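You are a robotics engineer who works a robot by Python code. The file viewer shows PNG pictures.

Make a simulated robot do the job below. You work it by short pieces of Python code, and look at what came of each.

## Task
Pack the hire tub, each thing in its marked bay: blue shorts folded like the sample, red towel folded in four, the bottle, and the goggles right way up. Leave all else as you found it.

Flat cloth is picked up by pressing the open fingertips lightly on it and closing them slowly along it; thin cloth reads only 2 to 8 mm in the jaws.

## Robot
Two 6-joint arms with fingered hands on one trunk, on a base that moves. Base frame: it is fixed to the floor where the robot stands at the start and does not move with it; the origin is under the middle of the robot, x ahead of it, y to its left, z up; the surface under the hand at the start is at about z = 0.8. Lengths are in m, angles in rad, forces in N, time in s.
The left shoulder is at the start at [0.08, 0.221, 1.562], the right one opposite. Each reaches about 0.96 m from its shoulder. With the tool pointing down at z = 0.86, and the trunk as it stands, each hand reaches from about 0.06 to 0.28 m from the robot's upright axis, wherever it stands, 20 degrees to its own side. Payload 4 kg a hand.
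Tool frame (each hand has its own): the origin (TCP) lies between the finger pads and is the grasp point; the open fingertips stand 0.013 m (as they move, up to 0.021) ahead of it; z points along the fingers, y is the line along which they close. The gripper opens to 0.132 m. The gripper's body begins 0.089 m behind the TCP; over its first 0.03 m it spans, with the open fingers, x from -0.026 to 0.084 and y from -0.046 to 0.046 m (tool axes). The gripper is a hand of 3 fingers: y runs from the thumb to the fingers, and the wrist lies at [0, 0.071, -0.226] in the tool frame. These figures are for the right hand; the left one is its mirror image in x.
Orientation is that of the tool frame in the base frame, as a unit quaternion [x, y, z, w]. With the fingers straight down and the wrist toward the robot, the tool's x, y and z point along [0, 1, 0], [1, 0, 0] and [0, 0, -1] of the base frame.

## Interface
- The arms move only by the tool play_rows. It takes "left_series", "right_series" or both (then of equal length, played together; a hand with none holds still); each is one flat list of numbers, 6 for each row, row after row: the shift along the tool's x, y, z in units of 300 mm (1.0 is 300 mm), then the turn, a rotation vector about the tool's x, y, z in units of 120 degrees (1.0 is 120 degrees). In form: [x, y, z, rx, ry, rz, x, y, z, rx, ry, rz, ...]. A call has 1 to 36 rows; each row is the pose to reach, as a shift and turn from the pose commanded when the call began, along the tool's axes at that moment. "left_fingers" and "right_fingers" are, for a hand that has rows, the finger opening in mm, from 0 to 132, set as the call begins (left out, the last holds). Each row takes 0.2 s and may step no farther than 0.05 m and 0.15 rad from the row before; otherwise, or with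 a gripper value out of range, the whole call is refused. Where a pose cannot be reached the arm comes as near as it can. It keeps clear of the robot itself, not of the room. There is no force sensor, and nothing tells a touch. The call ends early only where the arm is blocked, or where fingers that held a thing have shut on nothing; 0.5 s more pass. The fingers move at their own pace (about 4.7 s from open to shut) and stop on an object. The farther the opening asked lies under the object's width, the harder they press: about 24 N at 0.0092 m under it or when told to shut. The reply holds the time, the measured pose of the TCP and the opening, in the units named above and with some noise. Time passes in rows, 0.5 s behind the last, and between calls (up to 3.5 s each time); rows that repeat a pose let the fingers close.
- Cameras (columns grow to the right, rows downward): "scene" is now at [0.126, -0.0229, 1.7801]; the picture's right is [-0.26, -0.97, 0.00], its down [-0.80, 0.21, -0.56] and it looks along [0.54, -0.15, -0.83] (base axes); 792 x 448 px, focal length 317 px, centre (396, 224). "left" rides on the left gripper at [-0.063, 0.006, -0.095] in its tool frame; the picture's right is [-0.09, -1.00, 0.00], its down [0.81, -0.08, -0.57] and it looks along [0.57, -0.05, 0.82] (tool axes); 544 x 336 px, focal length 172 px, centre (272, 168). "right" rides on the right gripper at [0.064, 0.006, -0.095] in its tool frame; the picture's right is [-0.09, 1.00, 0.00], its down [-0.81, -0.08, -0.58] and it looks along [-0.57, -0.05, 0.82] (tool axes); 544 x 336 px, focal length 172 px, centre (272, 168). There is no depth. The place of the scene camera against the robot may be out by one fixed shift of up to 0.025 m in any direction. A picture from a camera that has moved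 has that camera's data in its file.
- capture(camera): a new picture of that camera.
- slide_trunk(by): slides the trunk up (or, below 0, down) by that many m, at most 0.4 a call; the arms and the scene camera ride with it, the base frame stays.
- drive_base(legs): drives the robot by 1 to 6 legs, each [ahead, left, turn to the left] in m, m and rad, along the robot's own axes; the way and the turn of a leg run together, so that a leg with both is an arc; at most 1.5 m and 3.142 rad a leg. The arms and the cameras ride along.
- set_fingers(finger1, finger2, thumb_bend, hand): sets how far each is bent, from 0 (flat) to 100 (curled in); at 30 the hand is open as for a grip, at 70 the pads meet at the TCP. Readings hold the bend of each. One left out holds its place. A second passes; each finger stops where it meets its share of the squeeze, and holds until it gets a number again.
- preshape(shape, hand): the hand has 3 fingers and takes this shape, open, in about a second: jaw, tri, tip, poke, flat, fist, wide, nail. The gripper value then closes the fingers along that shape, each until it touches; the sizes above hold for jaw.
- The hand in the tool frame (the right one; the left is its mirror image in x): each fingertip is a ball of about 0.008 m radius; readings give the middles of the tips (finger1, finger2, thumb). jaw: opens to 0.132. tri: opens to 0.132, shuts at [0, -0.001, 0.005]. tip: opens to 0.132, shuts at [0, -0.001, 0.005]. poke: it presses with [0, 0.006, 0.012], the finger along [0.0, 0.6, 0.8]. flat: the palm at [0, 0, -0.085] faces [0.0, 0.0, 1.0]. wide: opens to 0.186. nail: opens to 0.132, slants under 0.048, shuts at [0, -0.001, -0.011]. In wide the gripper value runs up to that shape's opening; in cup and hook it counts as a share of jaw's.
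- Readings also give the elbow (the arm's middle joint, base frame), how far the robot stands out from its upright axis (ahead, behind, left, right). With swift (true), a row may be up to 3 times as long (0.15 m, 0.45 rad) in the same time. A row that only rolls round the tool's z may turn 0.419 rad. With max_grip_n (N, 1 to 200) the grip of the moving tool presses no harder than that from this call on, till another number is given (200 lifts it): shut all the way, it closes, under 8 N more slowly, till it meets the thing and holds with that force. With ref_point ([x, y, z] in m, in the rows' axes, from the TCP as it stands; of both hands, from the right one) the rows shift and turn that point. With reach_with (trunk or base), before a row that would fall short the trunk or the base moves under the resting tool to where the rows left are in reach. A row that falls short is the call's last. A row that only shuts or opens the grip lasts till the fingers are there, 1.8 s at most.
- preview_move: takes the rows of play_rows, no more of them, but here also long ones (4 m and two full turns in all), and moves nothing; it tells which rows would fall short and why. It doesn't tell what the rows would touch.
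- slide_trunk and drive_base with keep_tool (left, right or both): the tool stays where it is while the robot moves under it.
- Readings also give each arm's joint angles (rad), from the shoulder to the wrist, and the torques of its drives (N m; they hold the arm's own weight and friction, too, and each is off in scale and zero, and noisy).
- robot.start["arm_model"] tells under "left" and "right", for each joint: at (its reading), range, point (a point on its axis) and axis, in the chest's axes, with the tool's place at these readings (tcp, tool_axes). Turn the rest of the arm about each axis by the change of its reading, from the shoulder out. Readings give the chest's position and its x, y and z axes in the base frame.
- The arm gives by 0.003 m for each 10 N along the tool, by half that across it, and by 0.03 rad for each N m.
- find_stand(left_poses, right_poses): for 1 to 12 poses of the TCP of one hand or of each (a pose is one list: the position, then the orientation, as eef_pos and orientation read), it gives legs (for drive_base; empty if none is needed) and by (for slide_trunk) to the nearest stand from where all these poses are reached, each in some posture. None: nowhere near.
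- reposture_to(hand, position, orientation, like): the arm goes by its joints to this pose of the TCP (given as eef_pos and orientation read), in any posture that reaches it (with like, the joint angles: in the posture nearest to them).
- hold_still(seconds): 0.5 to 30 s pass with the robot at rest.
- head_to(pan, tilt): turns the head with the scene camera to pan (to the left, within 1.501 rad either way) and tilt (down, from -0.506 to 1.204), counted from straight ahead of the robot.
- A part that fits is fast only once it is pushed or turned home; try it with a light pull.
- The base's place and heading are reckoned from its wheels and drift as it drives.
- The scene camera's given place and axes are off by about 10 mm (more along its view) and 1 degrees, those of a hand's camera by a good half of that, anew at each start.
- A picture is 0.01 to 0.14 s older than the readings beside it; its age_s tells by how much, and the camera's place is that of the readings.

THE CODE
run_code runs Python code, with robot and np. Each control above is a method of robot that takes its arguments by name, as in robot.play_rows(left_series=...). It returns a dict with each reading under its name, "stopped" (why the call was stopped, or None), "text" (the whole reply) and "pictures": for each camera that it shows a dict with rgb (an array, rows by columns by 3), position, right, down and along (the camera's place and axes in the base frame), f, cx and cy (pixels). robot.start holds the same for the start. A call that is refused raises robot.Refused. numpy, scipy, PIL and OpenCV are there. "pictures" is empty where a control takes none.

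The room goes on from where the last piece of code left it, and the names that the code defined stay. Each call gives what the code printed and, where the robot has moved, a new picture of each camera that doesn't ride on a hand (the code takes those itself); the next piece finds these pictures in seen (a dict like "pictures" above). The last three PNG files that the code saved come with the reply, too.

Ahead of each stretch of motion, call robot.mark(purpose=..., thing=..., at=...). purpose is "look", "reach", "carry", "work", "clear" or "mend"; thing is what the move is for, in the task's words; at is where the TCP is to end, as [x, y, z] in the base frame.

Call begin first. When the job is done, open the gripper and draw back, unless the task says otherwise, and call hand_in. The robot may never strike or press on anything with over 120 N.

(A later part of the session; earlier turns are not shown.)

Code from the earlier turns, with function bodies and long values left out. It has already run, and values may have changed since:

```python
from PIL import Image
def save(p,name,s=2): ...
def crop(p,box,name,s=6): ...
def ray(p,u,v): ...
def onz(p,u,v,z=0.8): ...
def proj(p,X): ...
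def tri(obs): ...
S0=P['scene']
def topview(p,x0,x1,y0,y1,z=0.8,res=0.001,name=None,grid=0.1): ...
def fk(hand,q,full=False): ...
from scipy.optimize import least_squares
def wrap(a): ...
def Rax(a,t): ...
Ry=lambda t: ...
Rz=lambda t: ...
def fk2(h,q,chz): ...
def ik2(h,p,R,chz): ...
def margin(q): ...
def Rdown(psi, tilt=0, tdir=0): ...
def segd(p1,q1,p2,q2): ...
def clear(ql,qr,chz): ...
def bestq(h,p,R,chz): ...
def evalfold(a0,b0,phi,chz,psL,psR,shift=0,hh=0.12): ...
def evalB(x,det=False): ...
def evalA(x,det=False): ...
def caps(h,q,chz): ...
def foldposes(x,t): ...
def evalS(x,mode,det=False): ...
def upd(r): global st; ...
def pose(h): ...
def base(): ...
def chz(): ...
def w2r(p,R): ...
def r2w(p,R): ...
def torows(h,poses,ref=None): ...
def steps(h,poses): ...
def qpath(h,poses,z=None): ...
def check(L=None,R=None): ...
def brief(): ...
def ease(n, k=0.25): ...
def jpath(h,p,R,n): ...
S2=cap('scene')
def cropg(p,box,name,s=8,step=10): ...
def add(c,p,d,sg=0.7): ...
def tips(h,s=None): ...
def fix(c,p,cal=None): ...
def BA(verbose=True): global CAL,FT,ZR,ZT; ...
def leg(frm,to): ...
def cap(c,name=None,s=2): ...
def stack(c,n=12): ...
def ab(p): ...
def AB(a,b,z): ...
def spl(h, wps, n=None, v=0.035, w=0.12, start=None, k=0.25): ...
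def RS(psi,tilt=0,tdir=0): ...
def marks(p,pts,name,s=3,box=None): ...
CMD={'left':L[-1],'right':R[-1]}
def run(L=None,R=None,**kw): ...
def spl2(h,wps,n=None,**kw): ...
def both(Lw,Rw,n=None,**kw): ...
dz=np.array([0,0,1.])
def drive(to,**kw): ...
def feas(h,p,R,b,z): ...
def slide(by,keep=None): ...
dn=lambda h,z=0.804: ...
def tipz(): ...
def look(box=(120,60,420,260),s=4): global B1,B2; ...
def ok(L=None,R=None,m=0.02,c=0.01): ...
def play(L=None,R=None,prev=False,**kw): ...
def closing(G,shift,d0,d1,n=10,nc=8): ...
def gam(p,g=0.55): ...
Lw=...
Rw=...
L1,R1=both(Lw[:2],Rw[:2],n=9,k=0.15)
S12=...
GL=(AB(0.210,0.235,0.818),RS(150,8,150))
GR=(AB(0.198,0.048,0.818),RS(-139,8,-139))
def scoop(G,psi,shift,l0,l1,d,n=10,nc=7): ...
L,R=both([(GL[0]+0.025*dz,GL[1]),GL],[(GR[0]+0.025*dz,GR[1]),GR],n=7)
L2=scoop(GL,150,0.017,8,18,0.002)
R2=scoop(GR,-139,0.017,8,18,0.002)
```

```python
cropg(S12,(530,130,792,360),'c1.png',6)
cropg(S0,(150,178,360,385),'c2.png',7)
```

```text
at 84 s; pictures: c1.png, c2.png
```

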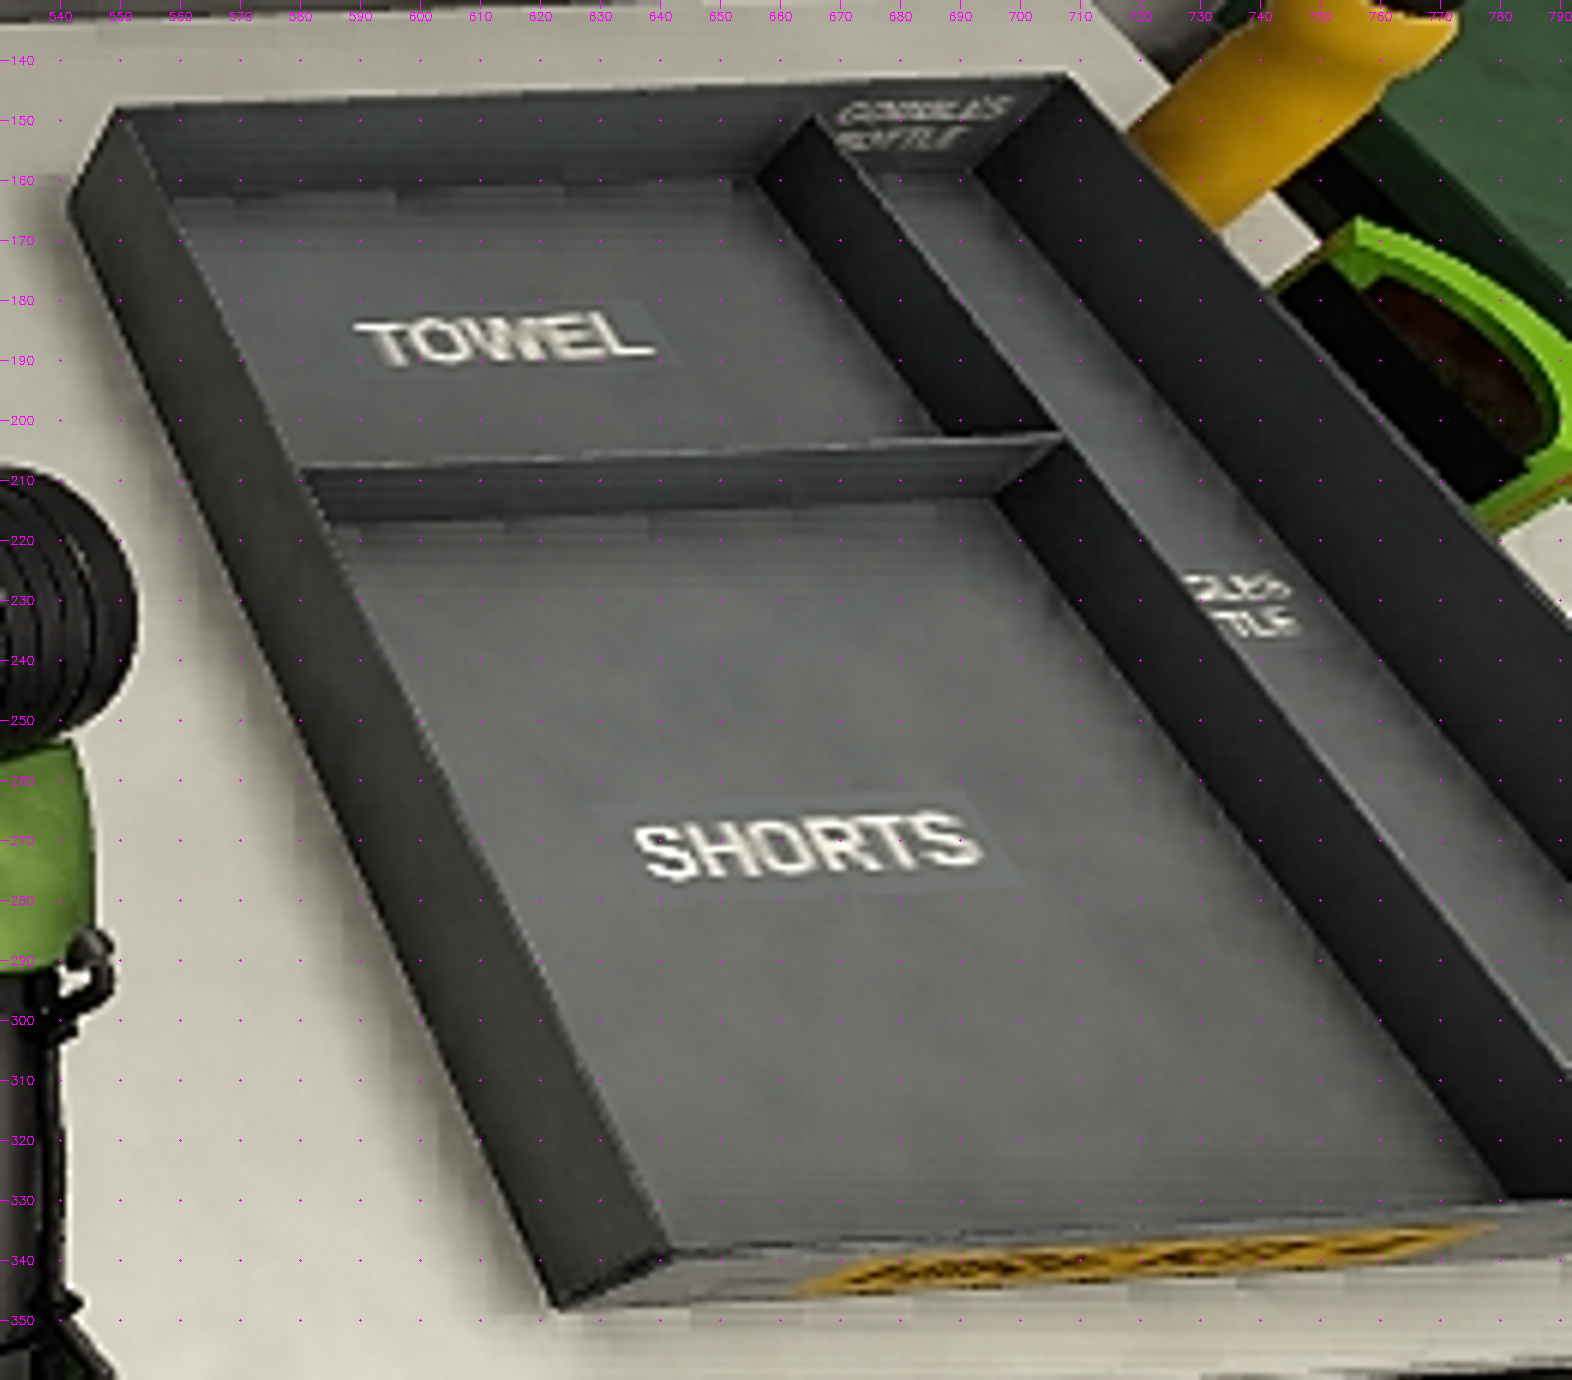

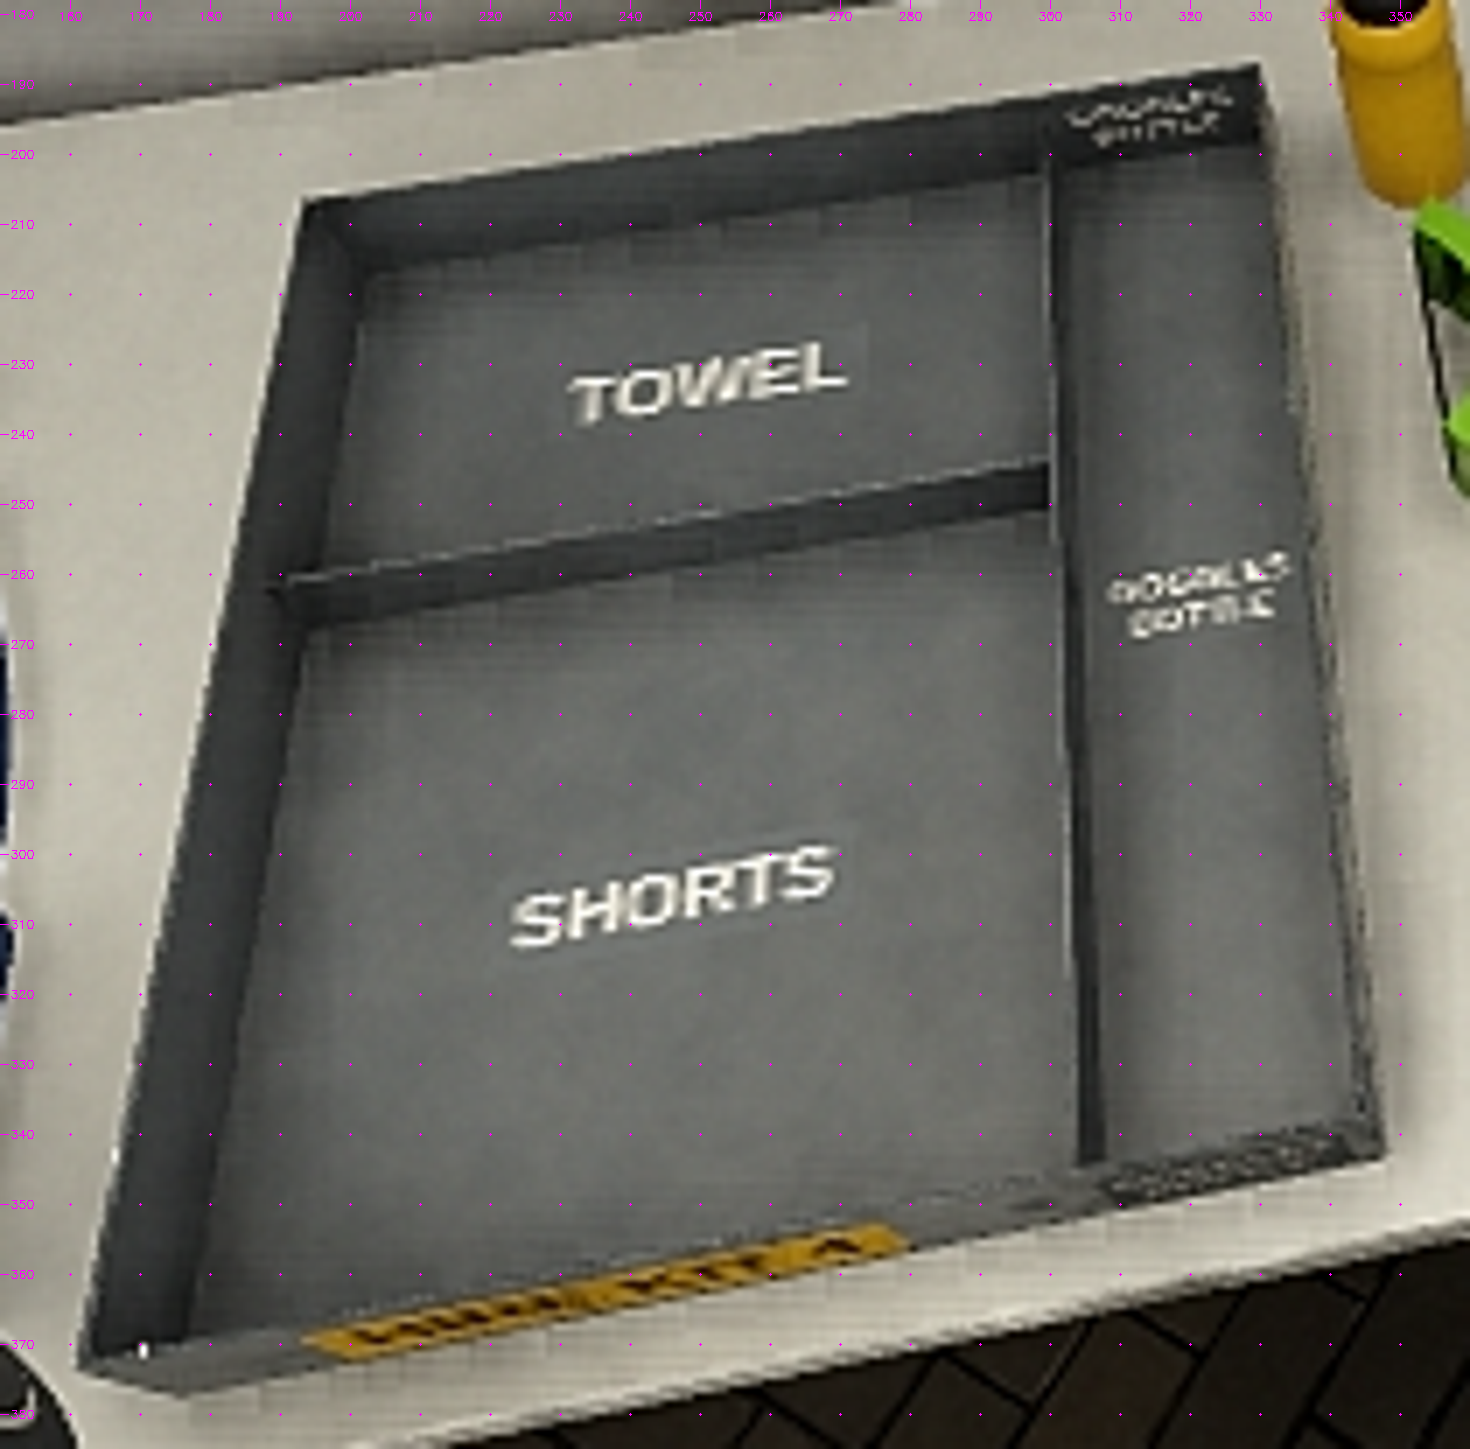

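```python
S0f=fix('scene',S0);S2f=fix('scene',S2['raw'] if 'raw' in S2 else S2)
def tubframe(NL,FL,FR=None,NR=None):
    p=FL-NL;p[2]=0;p/=np.linalg.norm(p)
    if FR is not None:
        q=FL-FR;q[2]=0;q/=np.linalg.norm(q);p=p+np.cross(q,[0,0,1]);p/=np.linalg.norm(p)
    o=NL.copy();o[2]=0;return o,p,np.cross([0,0,1],p)
def rep(pic,T,d):
    for k,(u,v,z) in d.items():
        X=onz(pic,u,v,z);print(' ',k,np.round([(X-T[0])@T[1],(X-T[0])@T[2]],3),z)
T0=tubframe(onz(S0f,161,373,0.866),onz(S0f,193.3,206.5,0.866),onz(S0f,330,187,0.866));print(T0)
rep(S0f,T0,dict(FL=(193.3,206.5,.866),FR=(330,187,.866),NLb=(176.5,377.3,.802),NRb=(347.7,343.3,.802),divLb=(194,268,.806),divRb=(300,251,.806),divLt=(189,261.7,.85),divRt=(300,244,.85),FLb=(201.5,217.5,.806),FRb=(330,198,.806),vNt=(303.5,344.5,.85),vNb=(307.7,344,.806)))
T1=tubframe(onz(S12,641,338.7,0.866),onz(S12,549.5,148,0.866),onz(S12,707.5,142,0.866));print(T1,np.degrees(np.arctan2(T1[1][1],T1[1][0])))
rep(S12,T1,dict(FL=(549.5,148,.866),FR=(707.5,142,.866),NLb=(622.7,348.5,.802),FLb=(541,164.5,.802),divRb=(696,212.3,.806),divRt=(707.5,202.5,.85),vFt=(665.3,149,.85),vFb=(656,159.5,.806),FRb=(692,158.3,.806),vb=(781,329.5,.806),vt=(791.5,308,.85)))
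```

```text
(array([0.3976, 0.5405, 0.    ]), array([ 0.9977, -0.0681,  0.    ]), array([ 0.0681,  0.9977, -0.    ]))
  FL [0.559 0.   ] 0.866
  FR [ 0.559 -0.49 ] 0.866
  NLb [-0.003 -0.005] 0.802
  NRb [-0.002 -0.489] 0.802
  divLb [ 0.34  -0.004] 0.806
  divRb [ 0.339 -0.358] 0.806
  divLt [ 0.34 -0.01] 0.85
  divRt [ 0.34  -0.369] 0.85
  FLb [0.552 0.   ] 0.806
  FRb [ 0.555 -0.48 ] 0.806
  vNt [ 0.006 -0.37 ] 0.85
  vNb [ 0.017 -0.372] 0.806
(array([0.4016, 0.5482, 0.    ]), array([ 0.9976, -0.07  ,  0.    ]), array([ 0.07  ,  0.9976, -0.    ])) -4.011196781471278
  FL [ 0.558 -0.002] 0.866
  FR [ 0.56  -0.494] 0.866
  NLb [-0.003  0.   ] 0.802
  FLb [0.554 0.001] 0.802
  divRb [ 0.342 -0.372] 0.806
  divRt [ 0.342 -0.369] 0.85
  vFt [ 0.553 -0.369] 0.85
  vFb [ 0.553 -0.37 ] 0.806
  FRb [ 0.553 -0.488] 0.806
  vb [ 0.017 -0.367] 0.806
  vt [ 0.049 -0.37 ] 0.85
at 84 s; pictures: none, as the robot has not moved
```

```python
def RB(x,y,z): return r2w(np.array([x,y,z]),np.eye(3))[0]
def RR(psi,tilt=0,tdir=0): return base()[1]@Rdown(psi,tilt,tdir)
print(w2r(*CMD['left'])[0],w2r(*CMD['right'])[0])
L,R=both([(RB(0.517,0.157,0.845),RR(149,13,150)),(RB(0.49,0.135,0.915),RR(145,2,150)),(RB(0.44,0.103,0.97),RR(140,10,0))],
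         [(RB(0.507,-0.048,0.845),RR(-139,13,-139)),(RB(0.486,-0.07,0.915),RR(-138,2,-139)),(RB(0.443,-0.102,0.97),RR(-138,10,0))],n=14)
if ok(L,R):
    robot.mark(purpose="carry",thing="blue shorts",at=[float(v) for v in L[-1][0]+0.15*dz])
    run(L,R);slide(0.15);tipz()
    B1=cap('left');B2=cap('right');marks(gam(B1,.7),[],'a.png');marks(gam(B2,.7),[],'b.png');S13=cap('scene');marks(gam(S13,0.7),[],'c.png',4,(240,160,560,448))
```

```text
[0.5185 0.1594 0.816 ] [ 0.5082 -0.0473  0.816 ]
left n 14 step [0.016 0.044] min margin 0.05 at 13 max dq 0.06 end q [-0.26  0.07  0.    2.52  0.25 -1.77  2.82]
right n 14 step [0.016 0.042] min margin 0.06 at 13 max dq 0.06 end q [-0.26  0.08  0.    2.51  0.27 -1.78  2.79]
clearance 0.060 at 0
every row is in reach
left [0.6263 1.1187 0.9705] psi 132.7 z [ 0.169 -0.01  -0.986] w 0.0055 q [-0.281, 0.08, 0.0, 2.517, 0.222, -1.782, 2.827] tq [1.08, 8.66, -0.91, 3.97, -0.32, 0.38, -0.11]
right [0.6048 0.9182 0.9697] psi -145.0 z [ 0.169 -0.026 -0.985] w 0.0119 q [-0.267, 0.089, 0.0, 2.501, 0.26, -1.784, 2.798] tq [-0.66, 8.13, -0.09, 7.41, -0.65, 0.79, -0.22]
t 90.9 base [0.1775, 1.075, -0.128] chz 1.2826 stopped None
left meas-cmd mm [-0.6 -2.3  0.5] rot [0.011 0.003 0.008]
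right meas-cmd mm [ 1.   0.9 -0.3] rot [-0.003  0.003 -0.001]
left [0.6265 1.1184 1.1197] psi 132.7 z [ 0.167 -0.011 -0.986] w 0.0055 q [-0.281, 0.079, 0.0, 2.515, 0.22, -1.782, 2.827] tq [1.8, 9.09, -0.91, 4.04, -0.26, 0.41, -0.16]
right [0.6052 0.9178 1.1187] psi -145.0 z [ 0.168 -0.027 -0.985] w 0.0119 q [-0.265, 0.087, 0.0, 2.499, 0.26, -1.782, 2.796] tq [-1.0, 8.87, 0.06, 7.31, -0.66, 0.8, -0.16]
t 93.4 base [0.1775, 1.075, -0.128] chz 1.4325 stopped None
[[-0.0123, 0.0036, 0.005], [0.012, 0.0039, 0.0047], [0.0001, -0.0151, 0.0027]] [[0.012, 0.0041, 0.0027], [-0.0118, 0.0034, 0.0044], [-0.0003, -0.0165, 0.0022]]
[1.1077 1.1052 1.1109] [1.109  1.1046 1.1105]
at 95 s; pictures: scene, a.png, b.png, c.png
```

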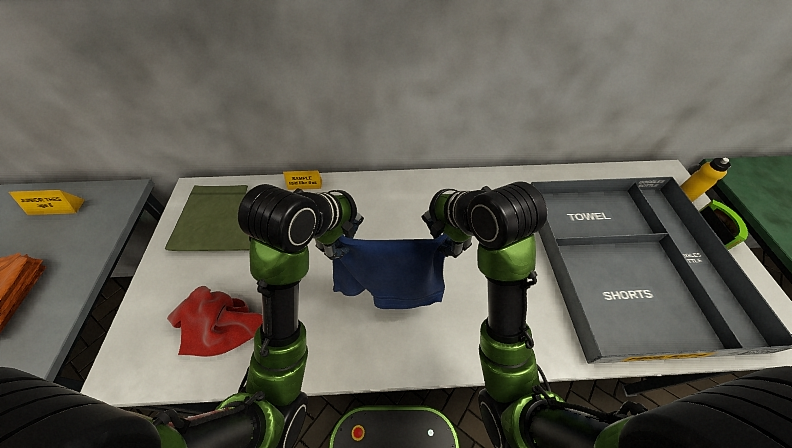

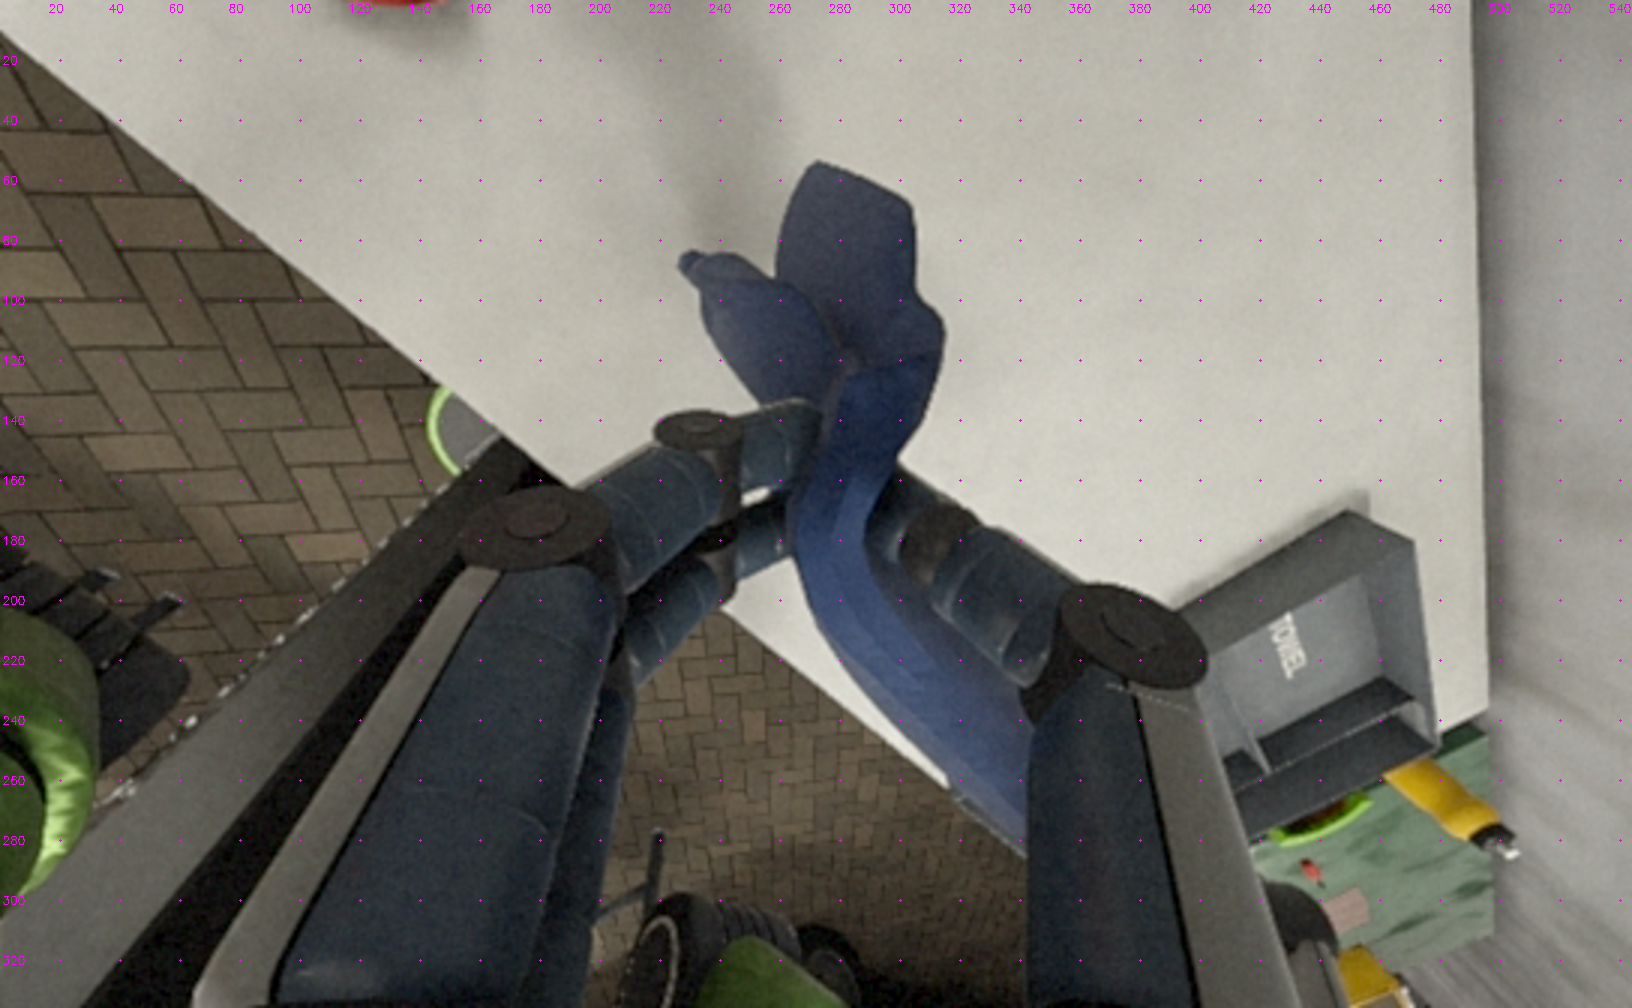

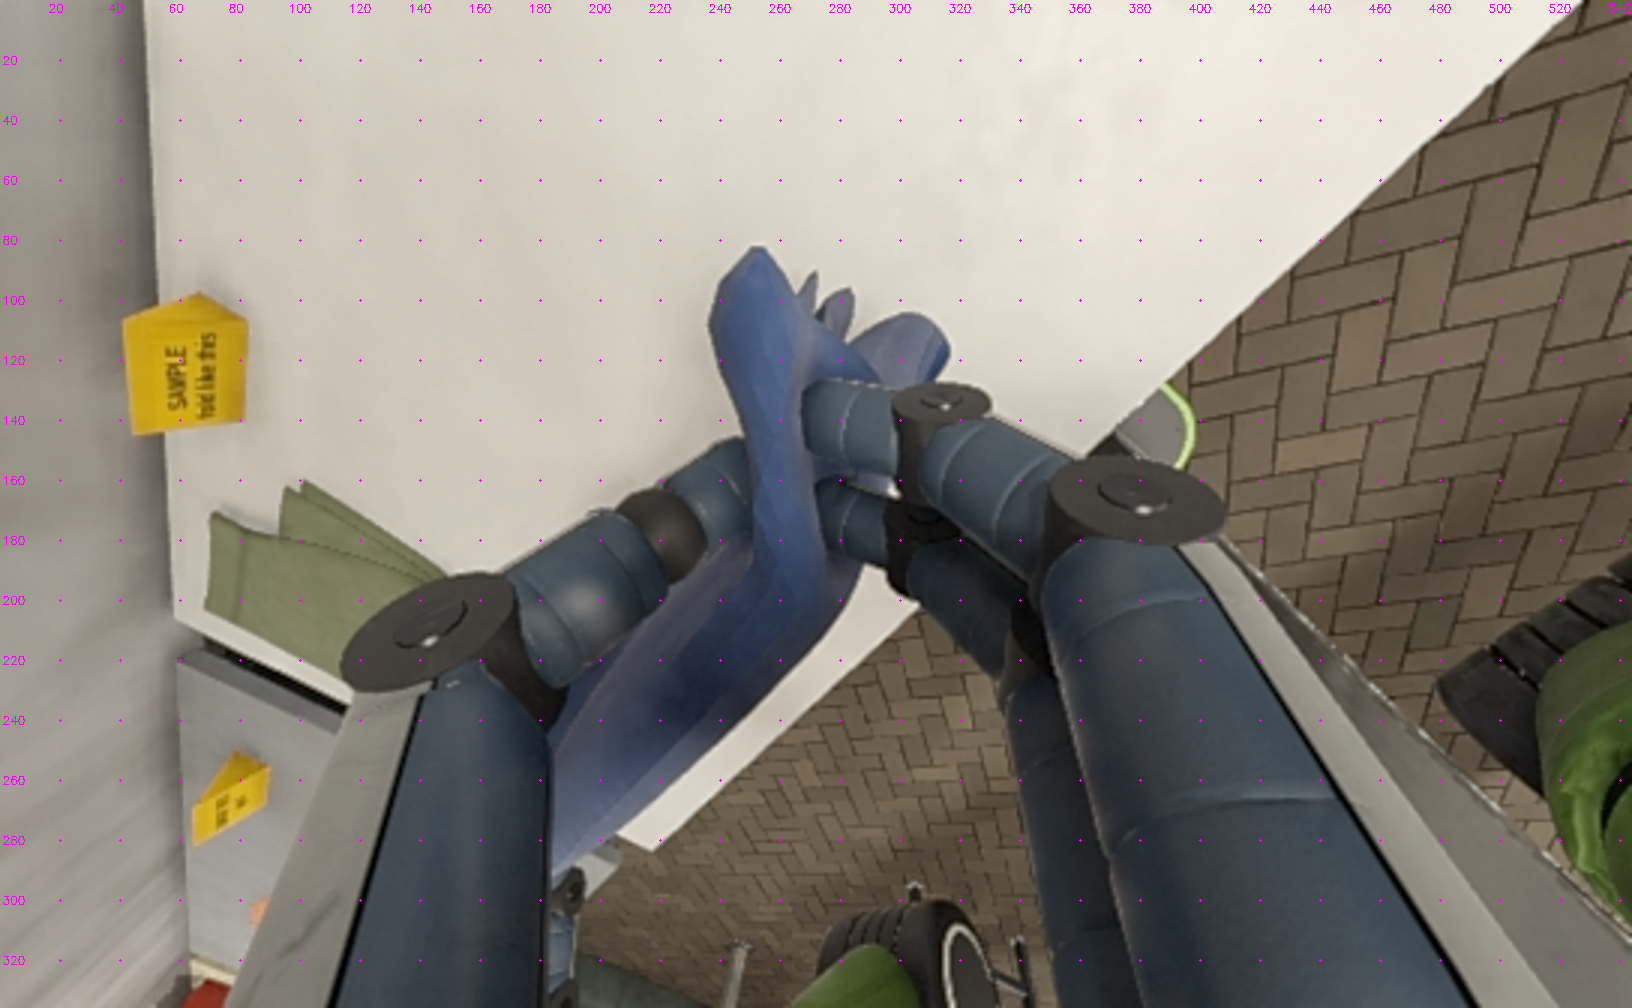

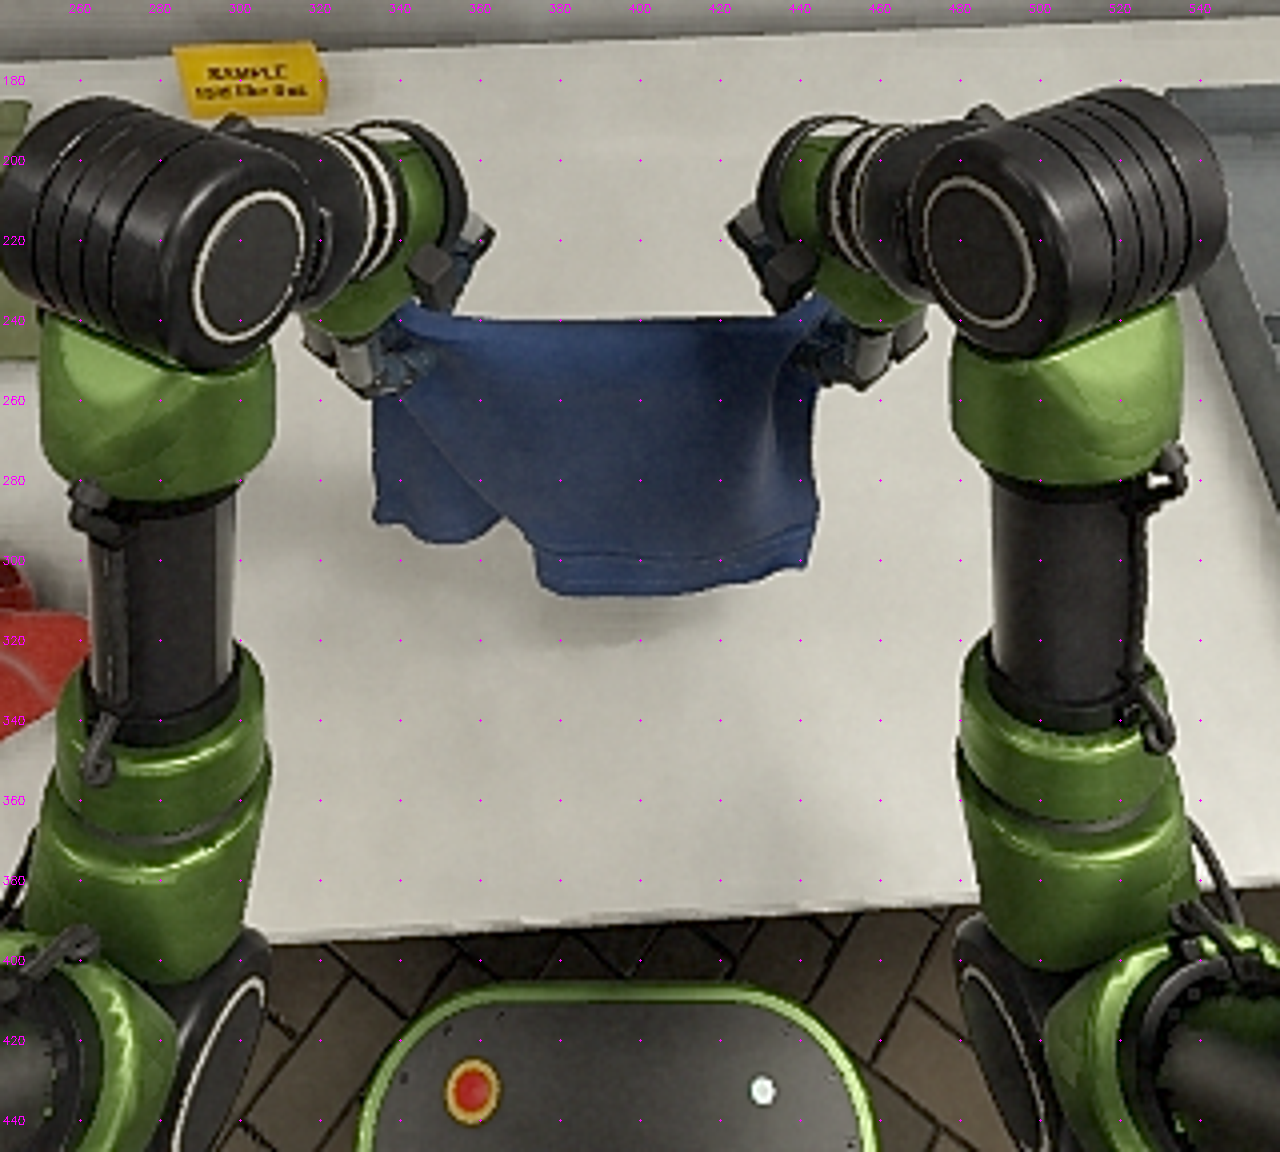

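```python
print(tri([(B2,303,106),(S13,441,302)]))
for z in [0.89,0.9]: print(z,w2r(onz(S13,400,309,z),np.eye(3))[0])
def TB(p,q,z,T=None): T=T or T1;return T[0]+p*T[1]+q*T[2]+np.array([0,0,z])
def tb(X,T=None): T=T or T1;return np.array([(X-T[0])@T[1],(X-T[0])@T[2],X[2]])
t=TB(-0.385,-0.19,0);hd=np.arctan2(T1[1][1],T1[1][0])
robot.mark(purpose="carry",thing="blue shorts",at=[float(v) for v in TB(0.055,-0.087,1.12)])
drive([t[0],t[1],hd])
S14=stack('scene',4);B1=stack('left',4);B2=stack('right',4)
TC=[(0,0,.866),(.56,0,.866),(.56,-.492,.866),(0,-.492,.866),(.342,-.003,.85),(.342,-.37,.85),(.003,-.37,.85),(.555,-.37,.85)]
marks(gam(S14,.7),[TB(*c) for c in TC],'c.png',4,(240,140,600,420));marks(gam(B1,.7),[TB(*c) for c in TC],'a.png');marks(gam(B2,.7),[TB(*c) for c in TC],'b.png')
```

```text
(array([0.5782, 0.9067, 0.8817]), [array([ 3.1, -1.5]), array([-2.1, -1. ])])
0.89 [ 0.3942 -0.0155  0.89  ]
0.9 [ 0.3905 -0.0154  0.9   ]
left [0.4462 0.4246 1.1204] psi 134.4 z [ 0.172 -0.004 -0.985] w 0.0055 q [-0.278, 0.077, 0.0, 2.519, 0.229, -1.778, 2.822] tq [2.33, 8.69, -0.85, 4.15, -0.32, 0.46, -0.22]
right [0.4317 0.2233 1.1189] psi -143.1 z [ 0.167 -0.018 -0.986] w 0.0119 q [-0.267, 0.089, 0.0, 2.501, 0.258, -1.784, 2.798] tq [-1.31, 8.31, -0.48, 7.41, -0.72, 0.8, -0.21]
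t 98.7 base [-0.0022, 0.3687, -0.089] chz 1.4326 stopped None
[array([ 1.4, -5. ,  0.3]), array([ 0.4, -5. , -0.2])]
at 99 s; pictures: scene, c.png, a.png, b.png
```

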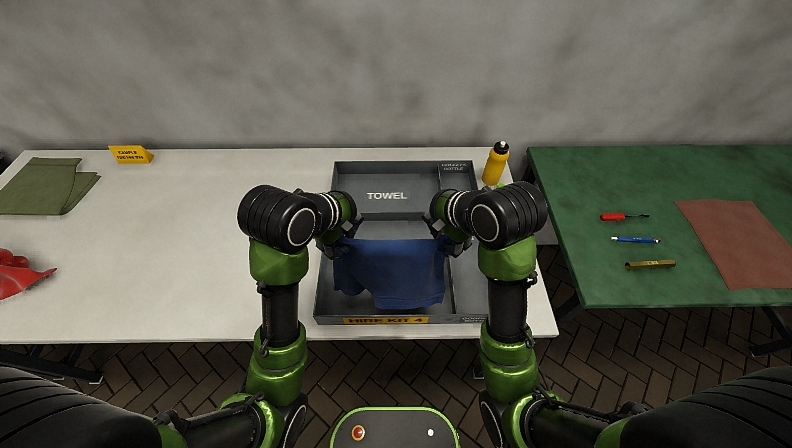

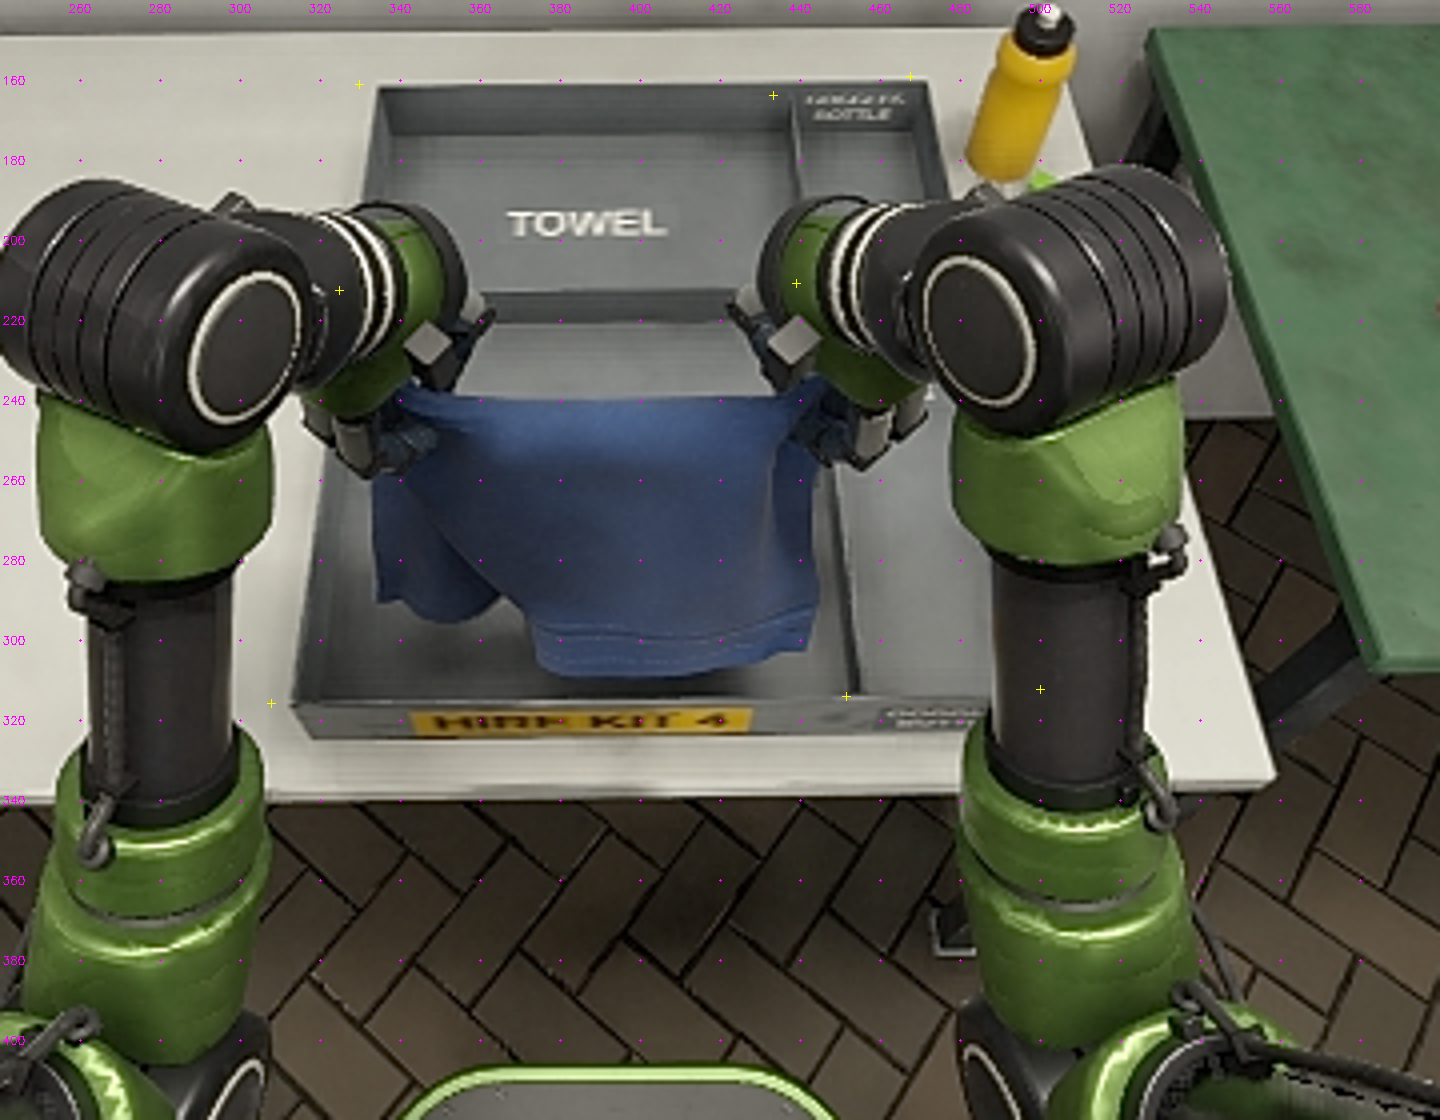

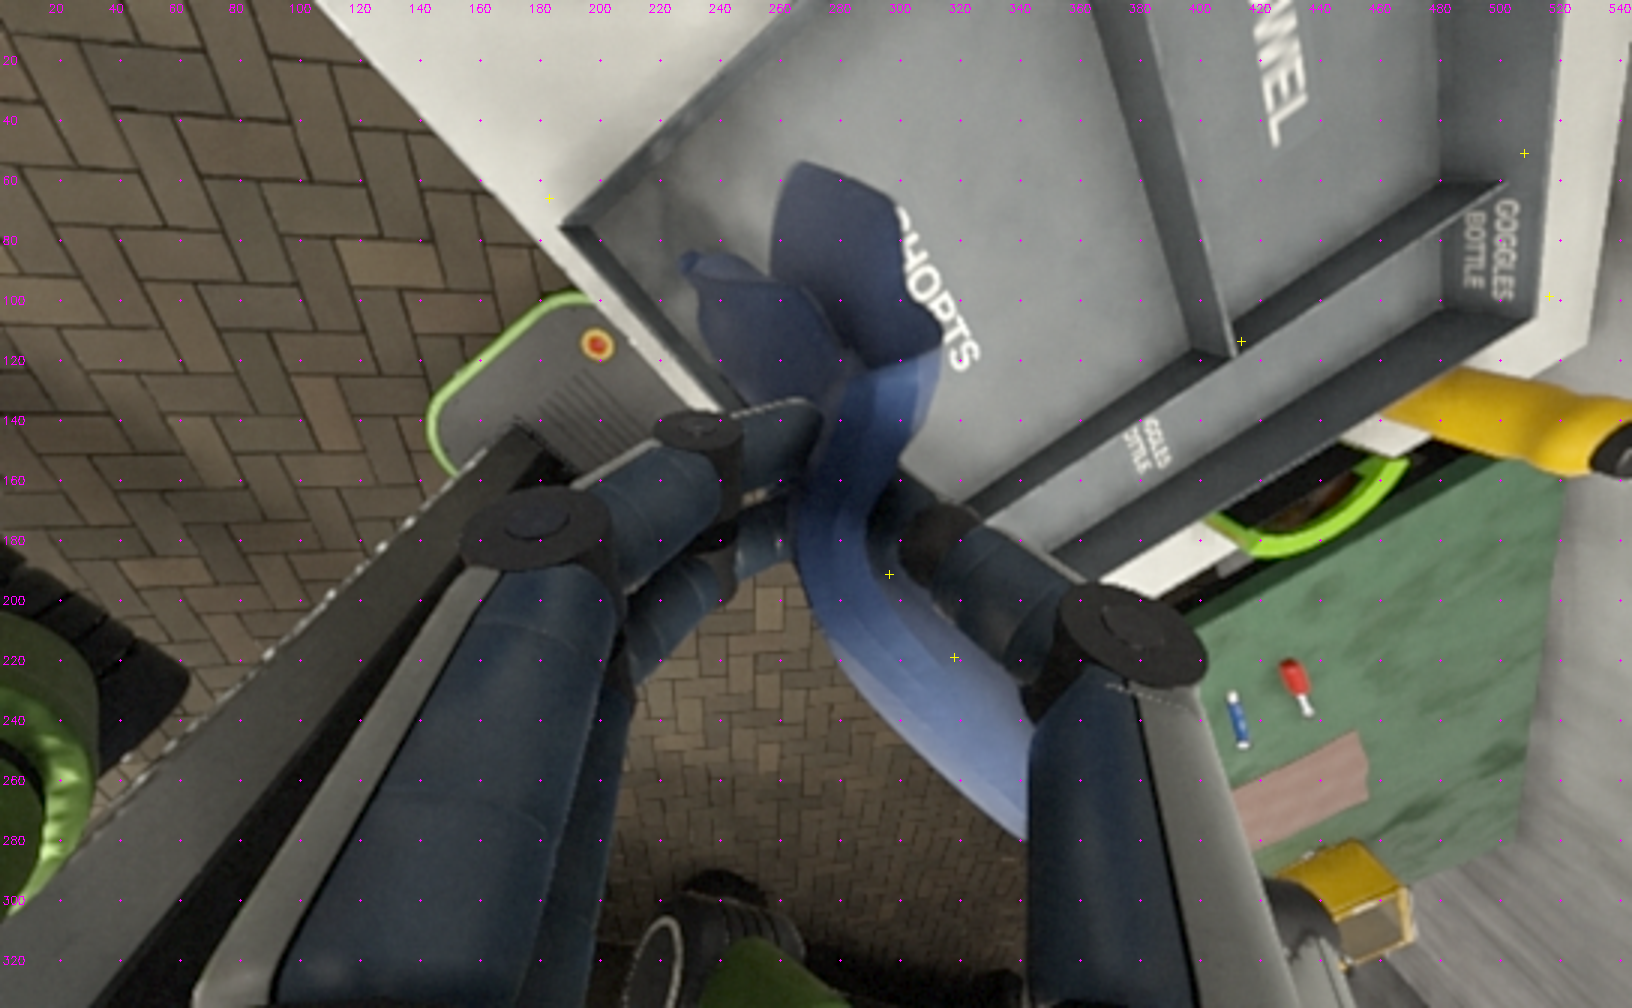

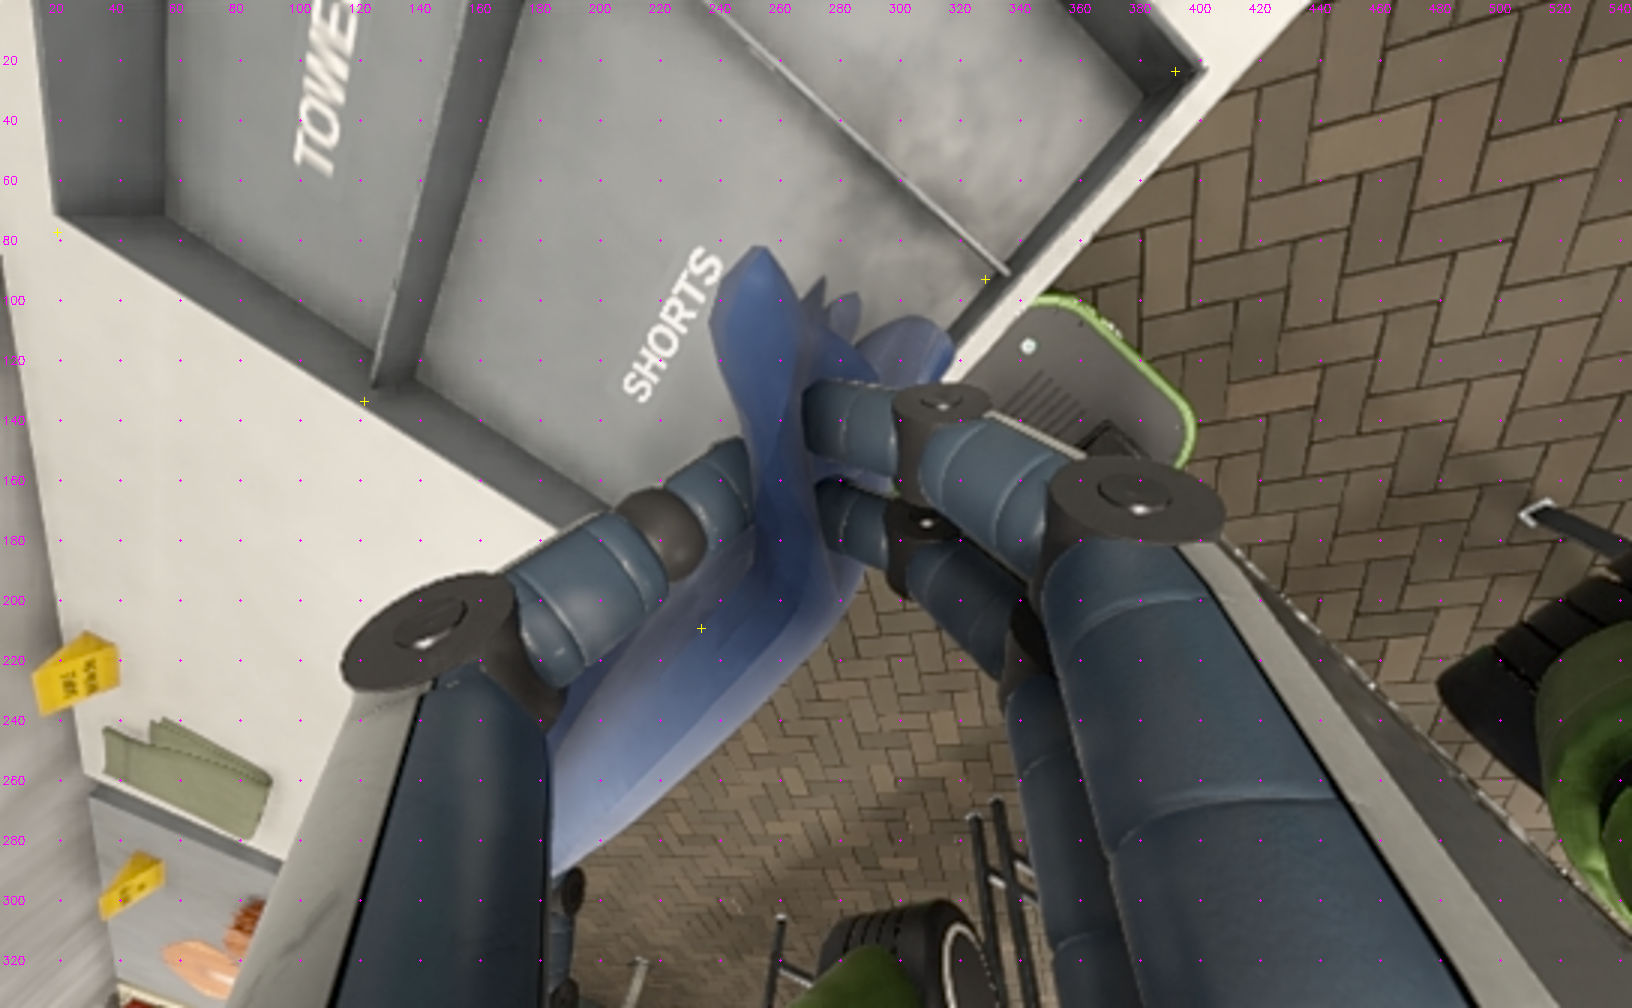

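```python
TP=dict(NL=(0,0,.866),FL=(.56,0,.866),FR=(.56,-.492,.866),NR=(0,-.492,.866))
def fittub(obs,T):
    def mk(x): p=np.array([np.cos(x[2]),np.sin(x[2]),0]);return np.array([x[0],x[1],0]),p,np.cross([0,0,1],p)
    f=lambda x:np.concatenate([proj(p,TB(*(TP[k] if isinstance(k,str) else k),mk(x)))-[u,v] for p,k,u,v in obs])
    s=least_squares(f,[T[0][0],T[0][1],np.arctan2(T[1][1],T[1][0])]);print(s.x,s.fun.round(1));return mk(s.x)
T1=fittub([(S14,'FL',334.5,161.5),(S14,'FR',471.7,160),(S14,'NL',312.5,316.3),(B1,'NL',186.5,76),(B1,'FR',512,105.5),(B2,'FL',18,71.5),(B2,'NR',403,22.5)],T1)
print(tb(pose('left')[0]),tb(pose('right')[0]),tb(base()[0]))
for a,b in [((B2,316,116),(442,302)),((B2,303,106),(444.5,293)),((B1,267,54),(334,290)),((B1,298,66),(333,270)),((B1,228,88),(350,295)),((B1,243,84),(338,289))]:
    X,e=tri([a,(S14,*b)]);print(tb(X),e)
for z in [0.88,0.89,0.9]:print(tb(onz(S14,400,309,z)))
```

```text
[ 0.3972  0.538  -0.0805] [-0.1  0.3  0.9  0.9 -0.6  1.   0.3 -2.5  0.   1.5  2.4  0.2 -0.6 -1.8]
[ 0.058  -0.1091  1.1204] [ 0.0597 -0.3109  1.1189] [-0.3845 -0.2008  0.    ]
[ 0.0153 -0.324   0.9256] [array([ 1. , -0.5]), array([-0.7, -0.3])]
[ 0.0396 -0.3276  0.9282] [array([ 4. , -1.9]), array([-2.5, -1.2])]
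[ 0.1328 -0.042   0.7576] [array([-8.5, -3.3]), array([ 5.5, -3.8])]
[ 0.119  -0.0734  0.9493] [array([-22.8,  -0.3]), array([  7.4, -10. ])]
[ 0.0474 -0.0759  0.881 ] [array([9.7, 7.2]), array([-7.4,  2.1])]
[ 0.0663 -0.0656  0.8913] [array([-1.1, -0.6]), array([ 0.7, -0.3])]
[ 0.0146 -0.2243  0.88  ]
[ 0.011  -0.2241  0.89  ]
[ 0.0074 -0.2239  0.9   ]
at 99 s; pictures: none, as the robot has not moved
```

```python
hd=np.degrees(np.arctan2(T1[1][1],T1[1][0]))
def RT(psi,tilt=0,tdir=0): return Rdown(psi+hd,tilt,tdir+hd)
for h in CMD: CMD[h]=(pose(h)[0],CMD[h][1])
W=[(0.072,-0.088,1.06,7,0),(0.07,-0.078,1.0,3,0),(0.082,-0.078,0.965,0,0),(0.135,-0.086,0.92,-5,0)]
def lw(W,d=0.203): return [(TB(p,q,z),RT(139,t,0)) for p,q,z,t,_ in W],[(TB(p+0.002,q-d,z),RT(-138,t,0)) for p,q,z,t,_ in W]
L,R=both(*lw(W),n=14)
if ok(L,R):
    robot.mark(purpose="carry",thing="blue shorts",at=[float(v) for v in TB(0.26,-0.1,0.835)])
    run(L,R)
    S15=cap('scene');B1=cap('left');B2=cap('right');marks(gam(S15,.7),[],'c.png',6,(290,190,510,350));marks(gam(B1,.7),[],'a.png');marks(gam(B2,.7),[],'b.png')
```

```text
left n 14 step [0.02  0.027] min margin 0.07 at 0 max dq 0.08 end q [-0.14  0.1   0.    1.84  0.37 -1.42  2.63]
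right n 14 step [0.02  0.027] min margin 0.08 at 0 max dq 0.08 end q [-0.21  0.13  0.    1.8   0.35 -1.39  2.67]
clearance 0.102 at 0
every row is in reach
left [0.5245 0.445  0.9195] psi 134.3 z [-0.089  0.013 -0.996] w 0.0055 q [-0.126, 0.089, 0.0, 1.85, 0.367, -1.424, 2.627] tq [2.19, 11.19, -0.69, 5.26, -0.79, 0.23, -0.24]
right [0.5097 0.242  0.9203] psi -142.8 z [-0.093  0.006 -0.996] w 0.0119 q [-0.232, 0.127, 0.0, 1.806, 0.339, -1.396, 2.688] tq [0.97, 10.61, -0.28, 8.59, -1.01, 0.53, -0.37]
t 104.3 base [-0.0021, 0.3692, -0.089] chz 1.4326 stopped None
left meas-cmd mm [-0.3  3.6 -0.5] rot [0.006 0.003 0.001]
right meas-cmd mm [-0.8  3.1  0.3] rot [-0.001  0.006 -0.005]
at 105 s; pictures: scene, c.png, a.png, b.png
```

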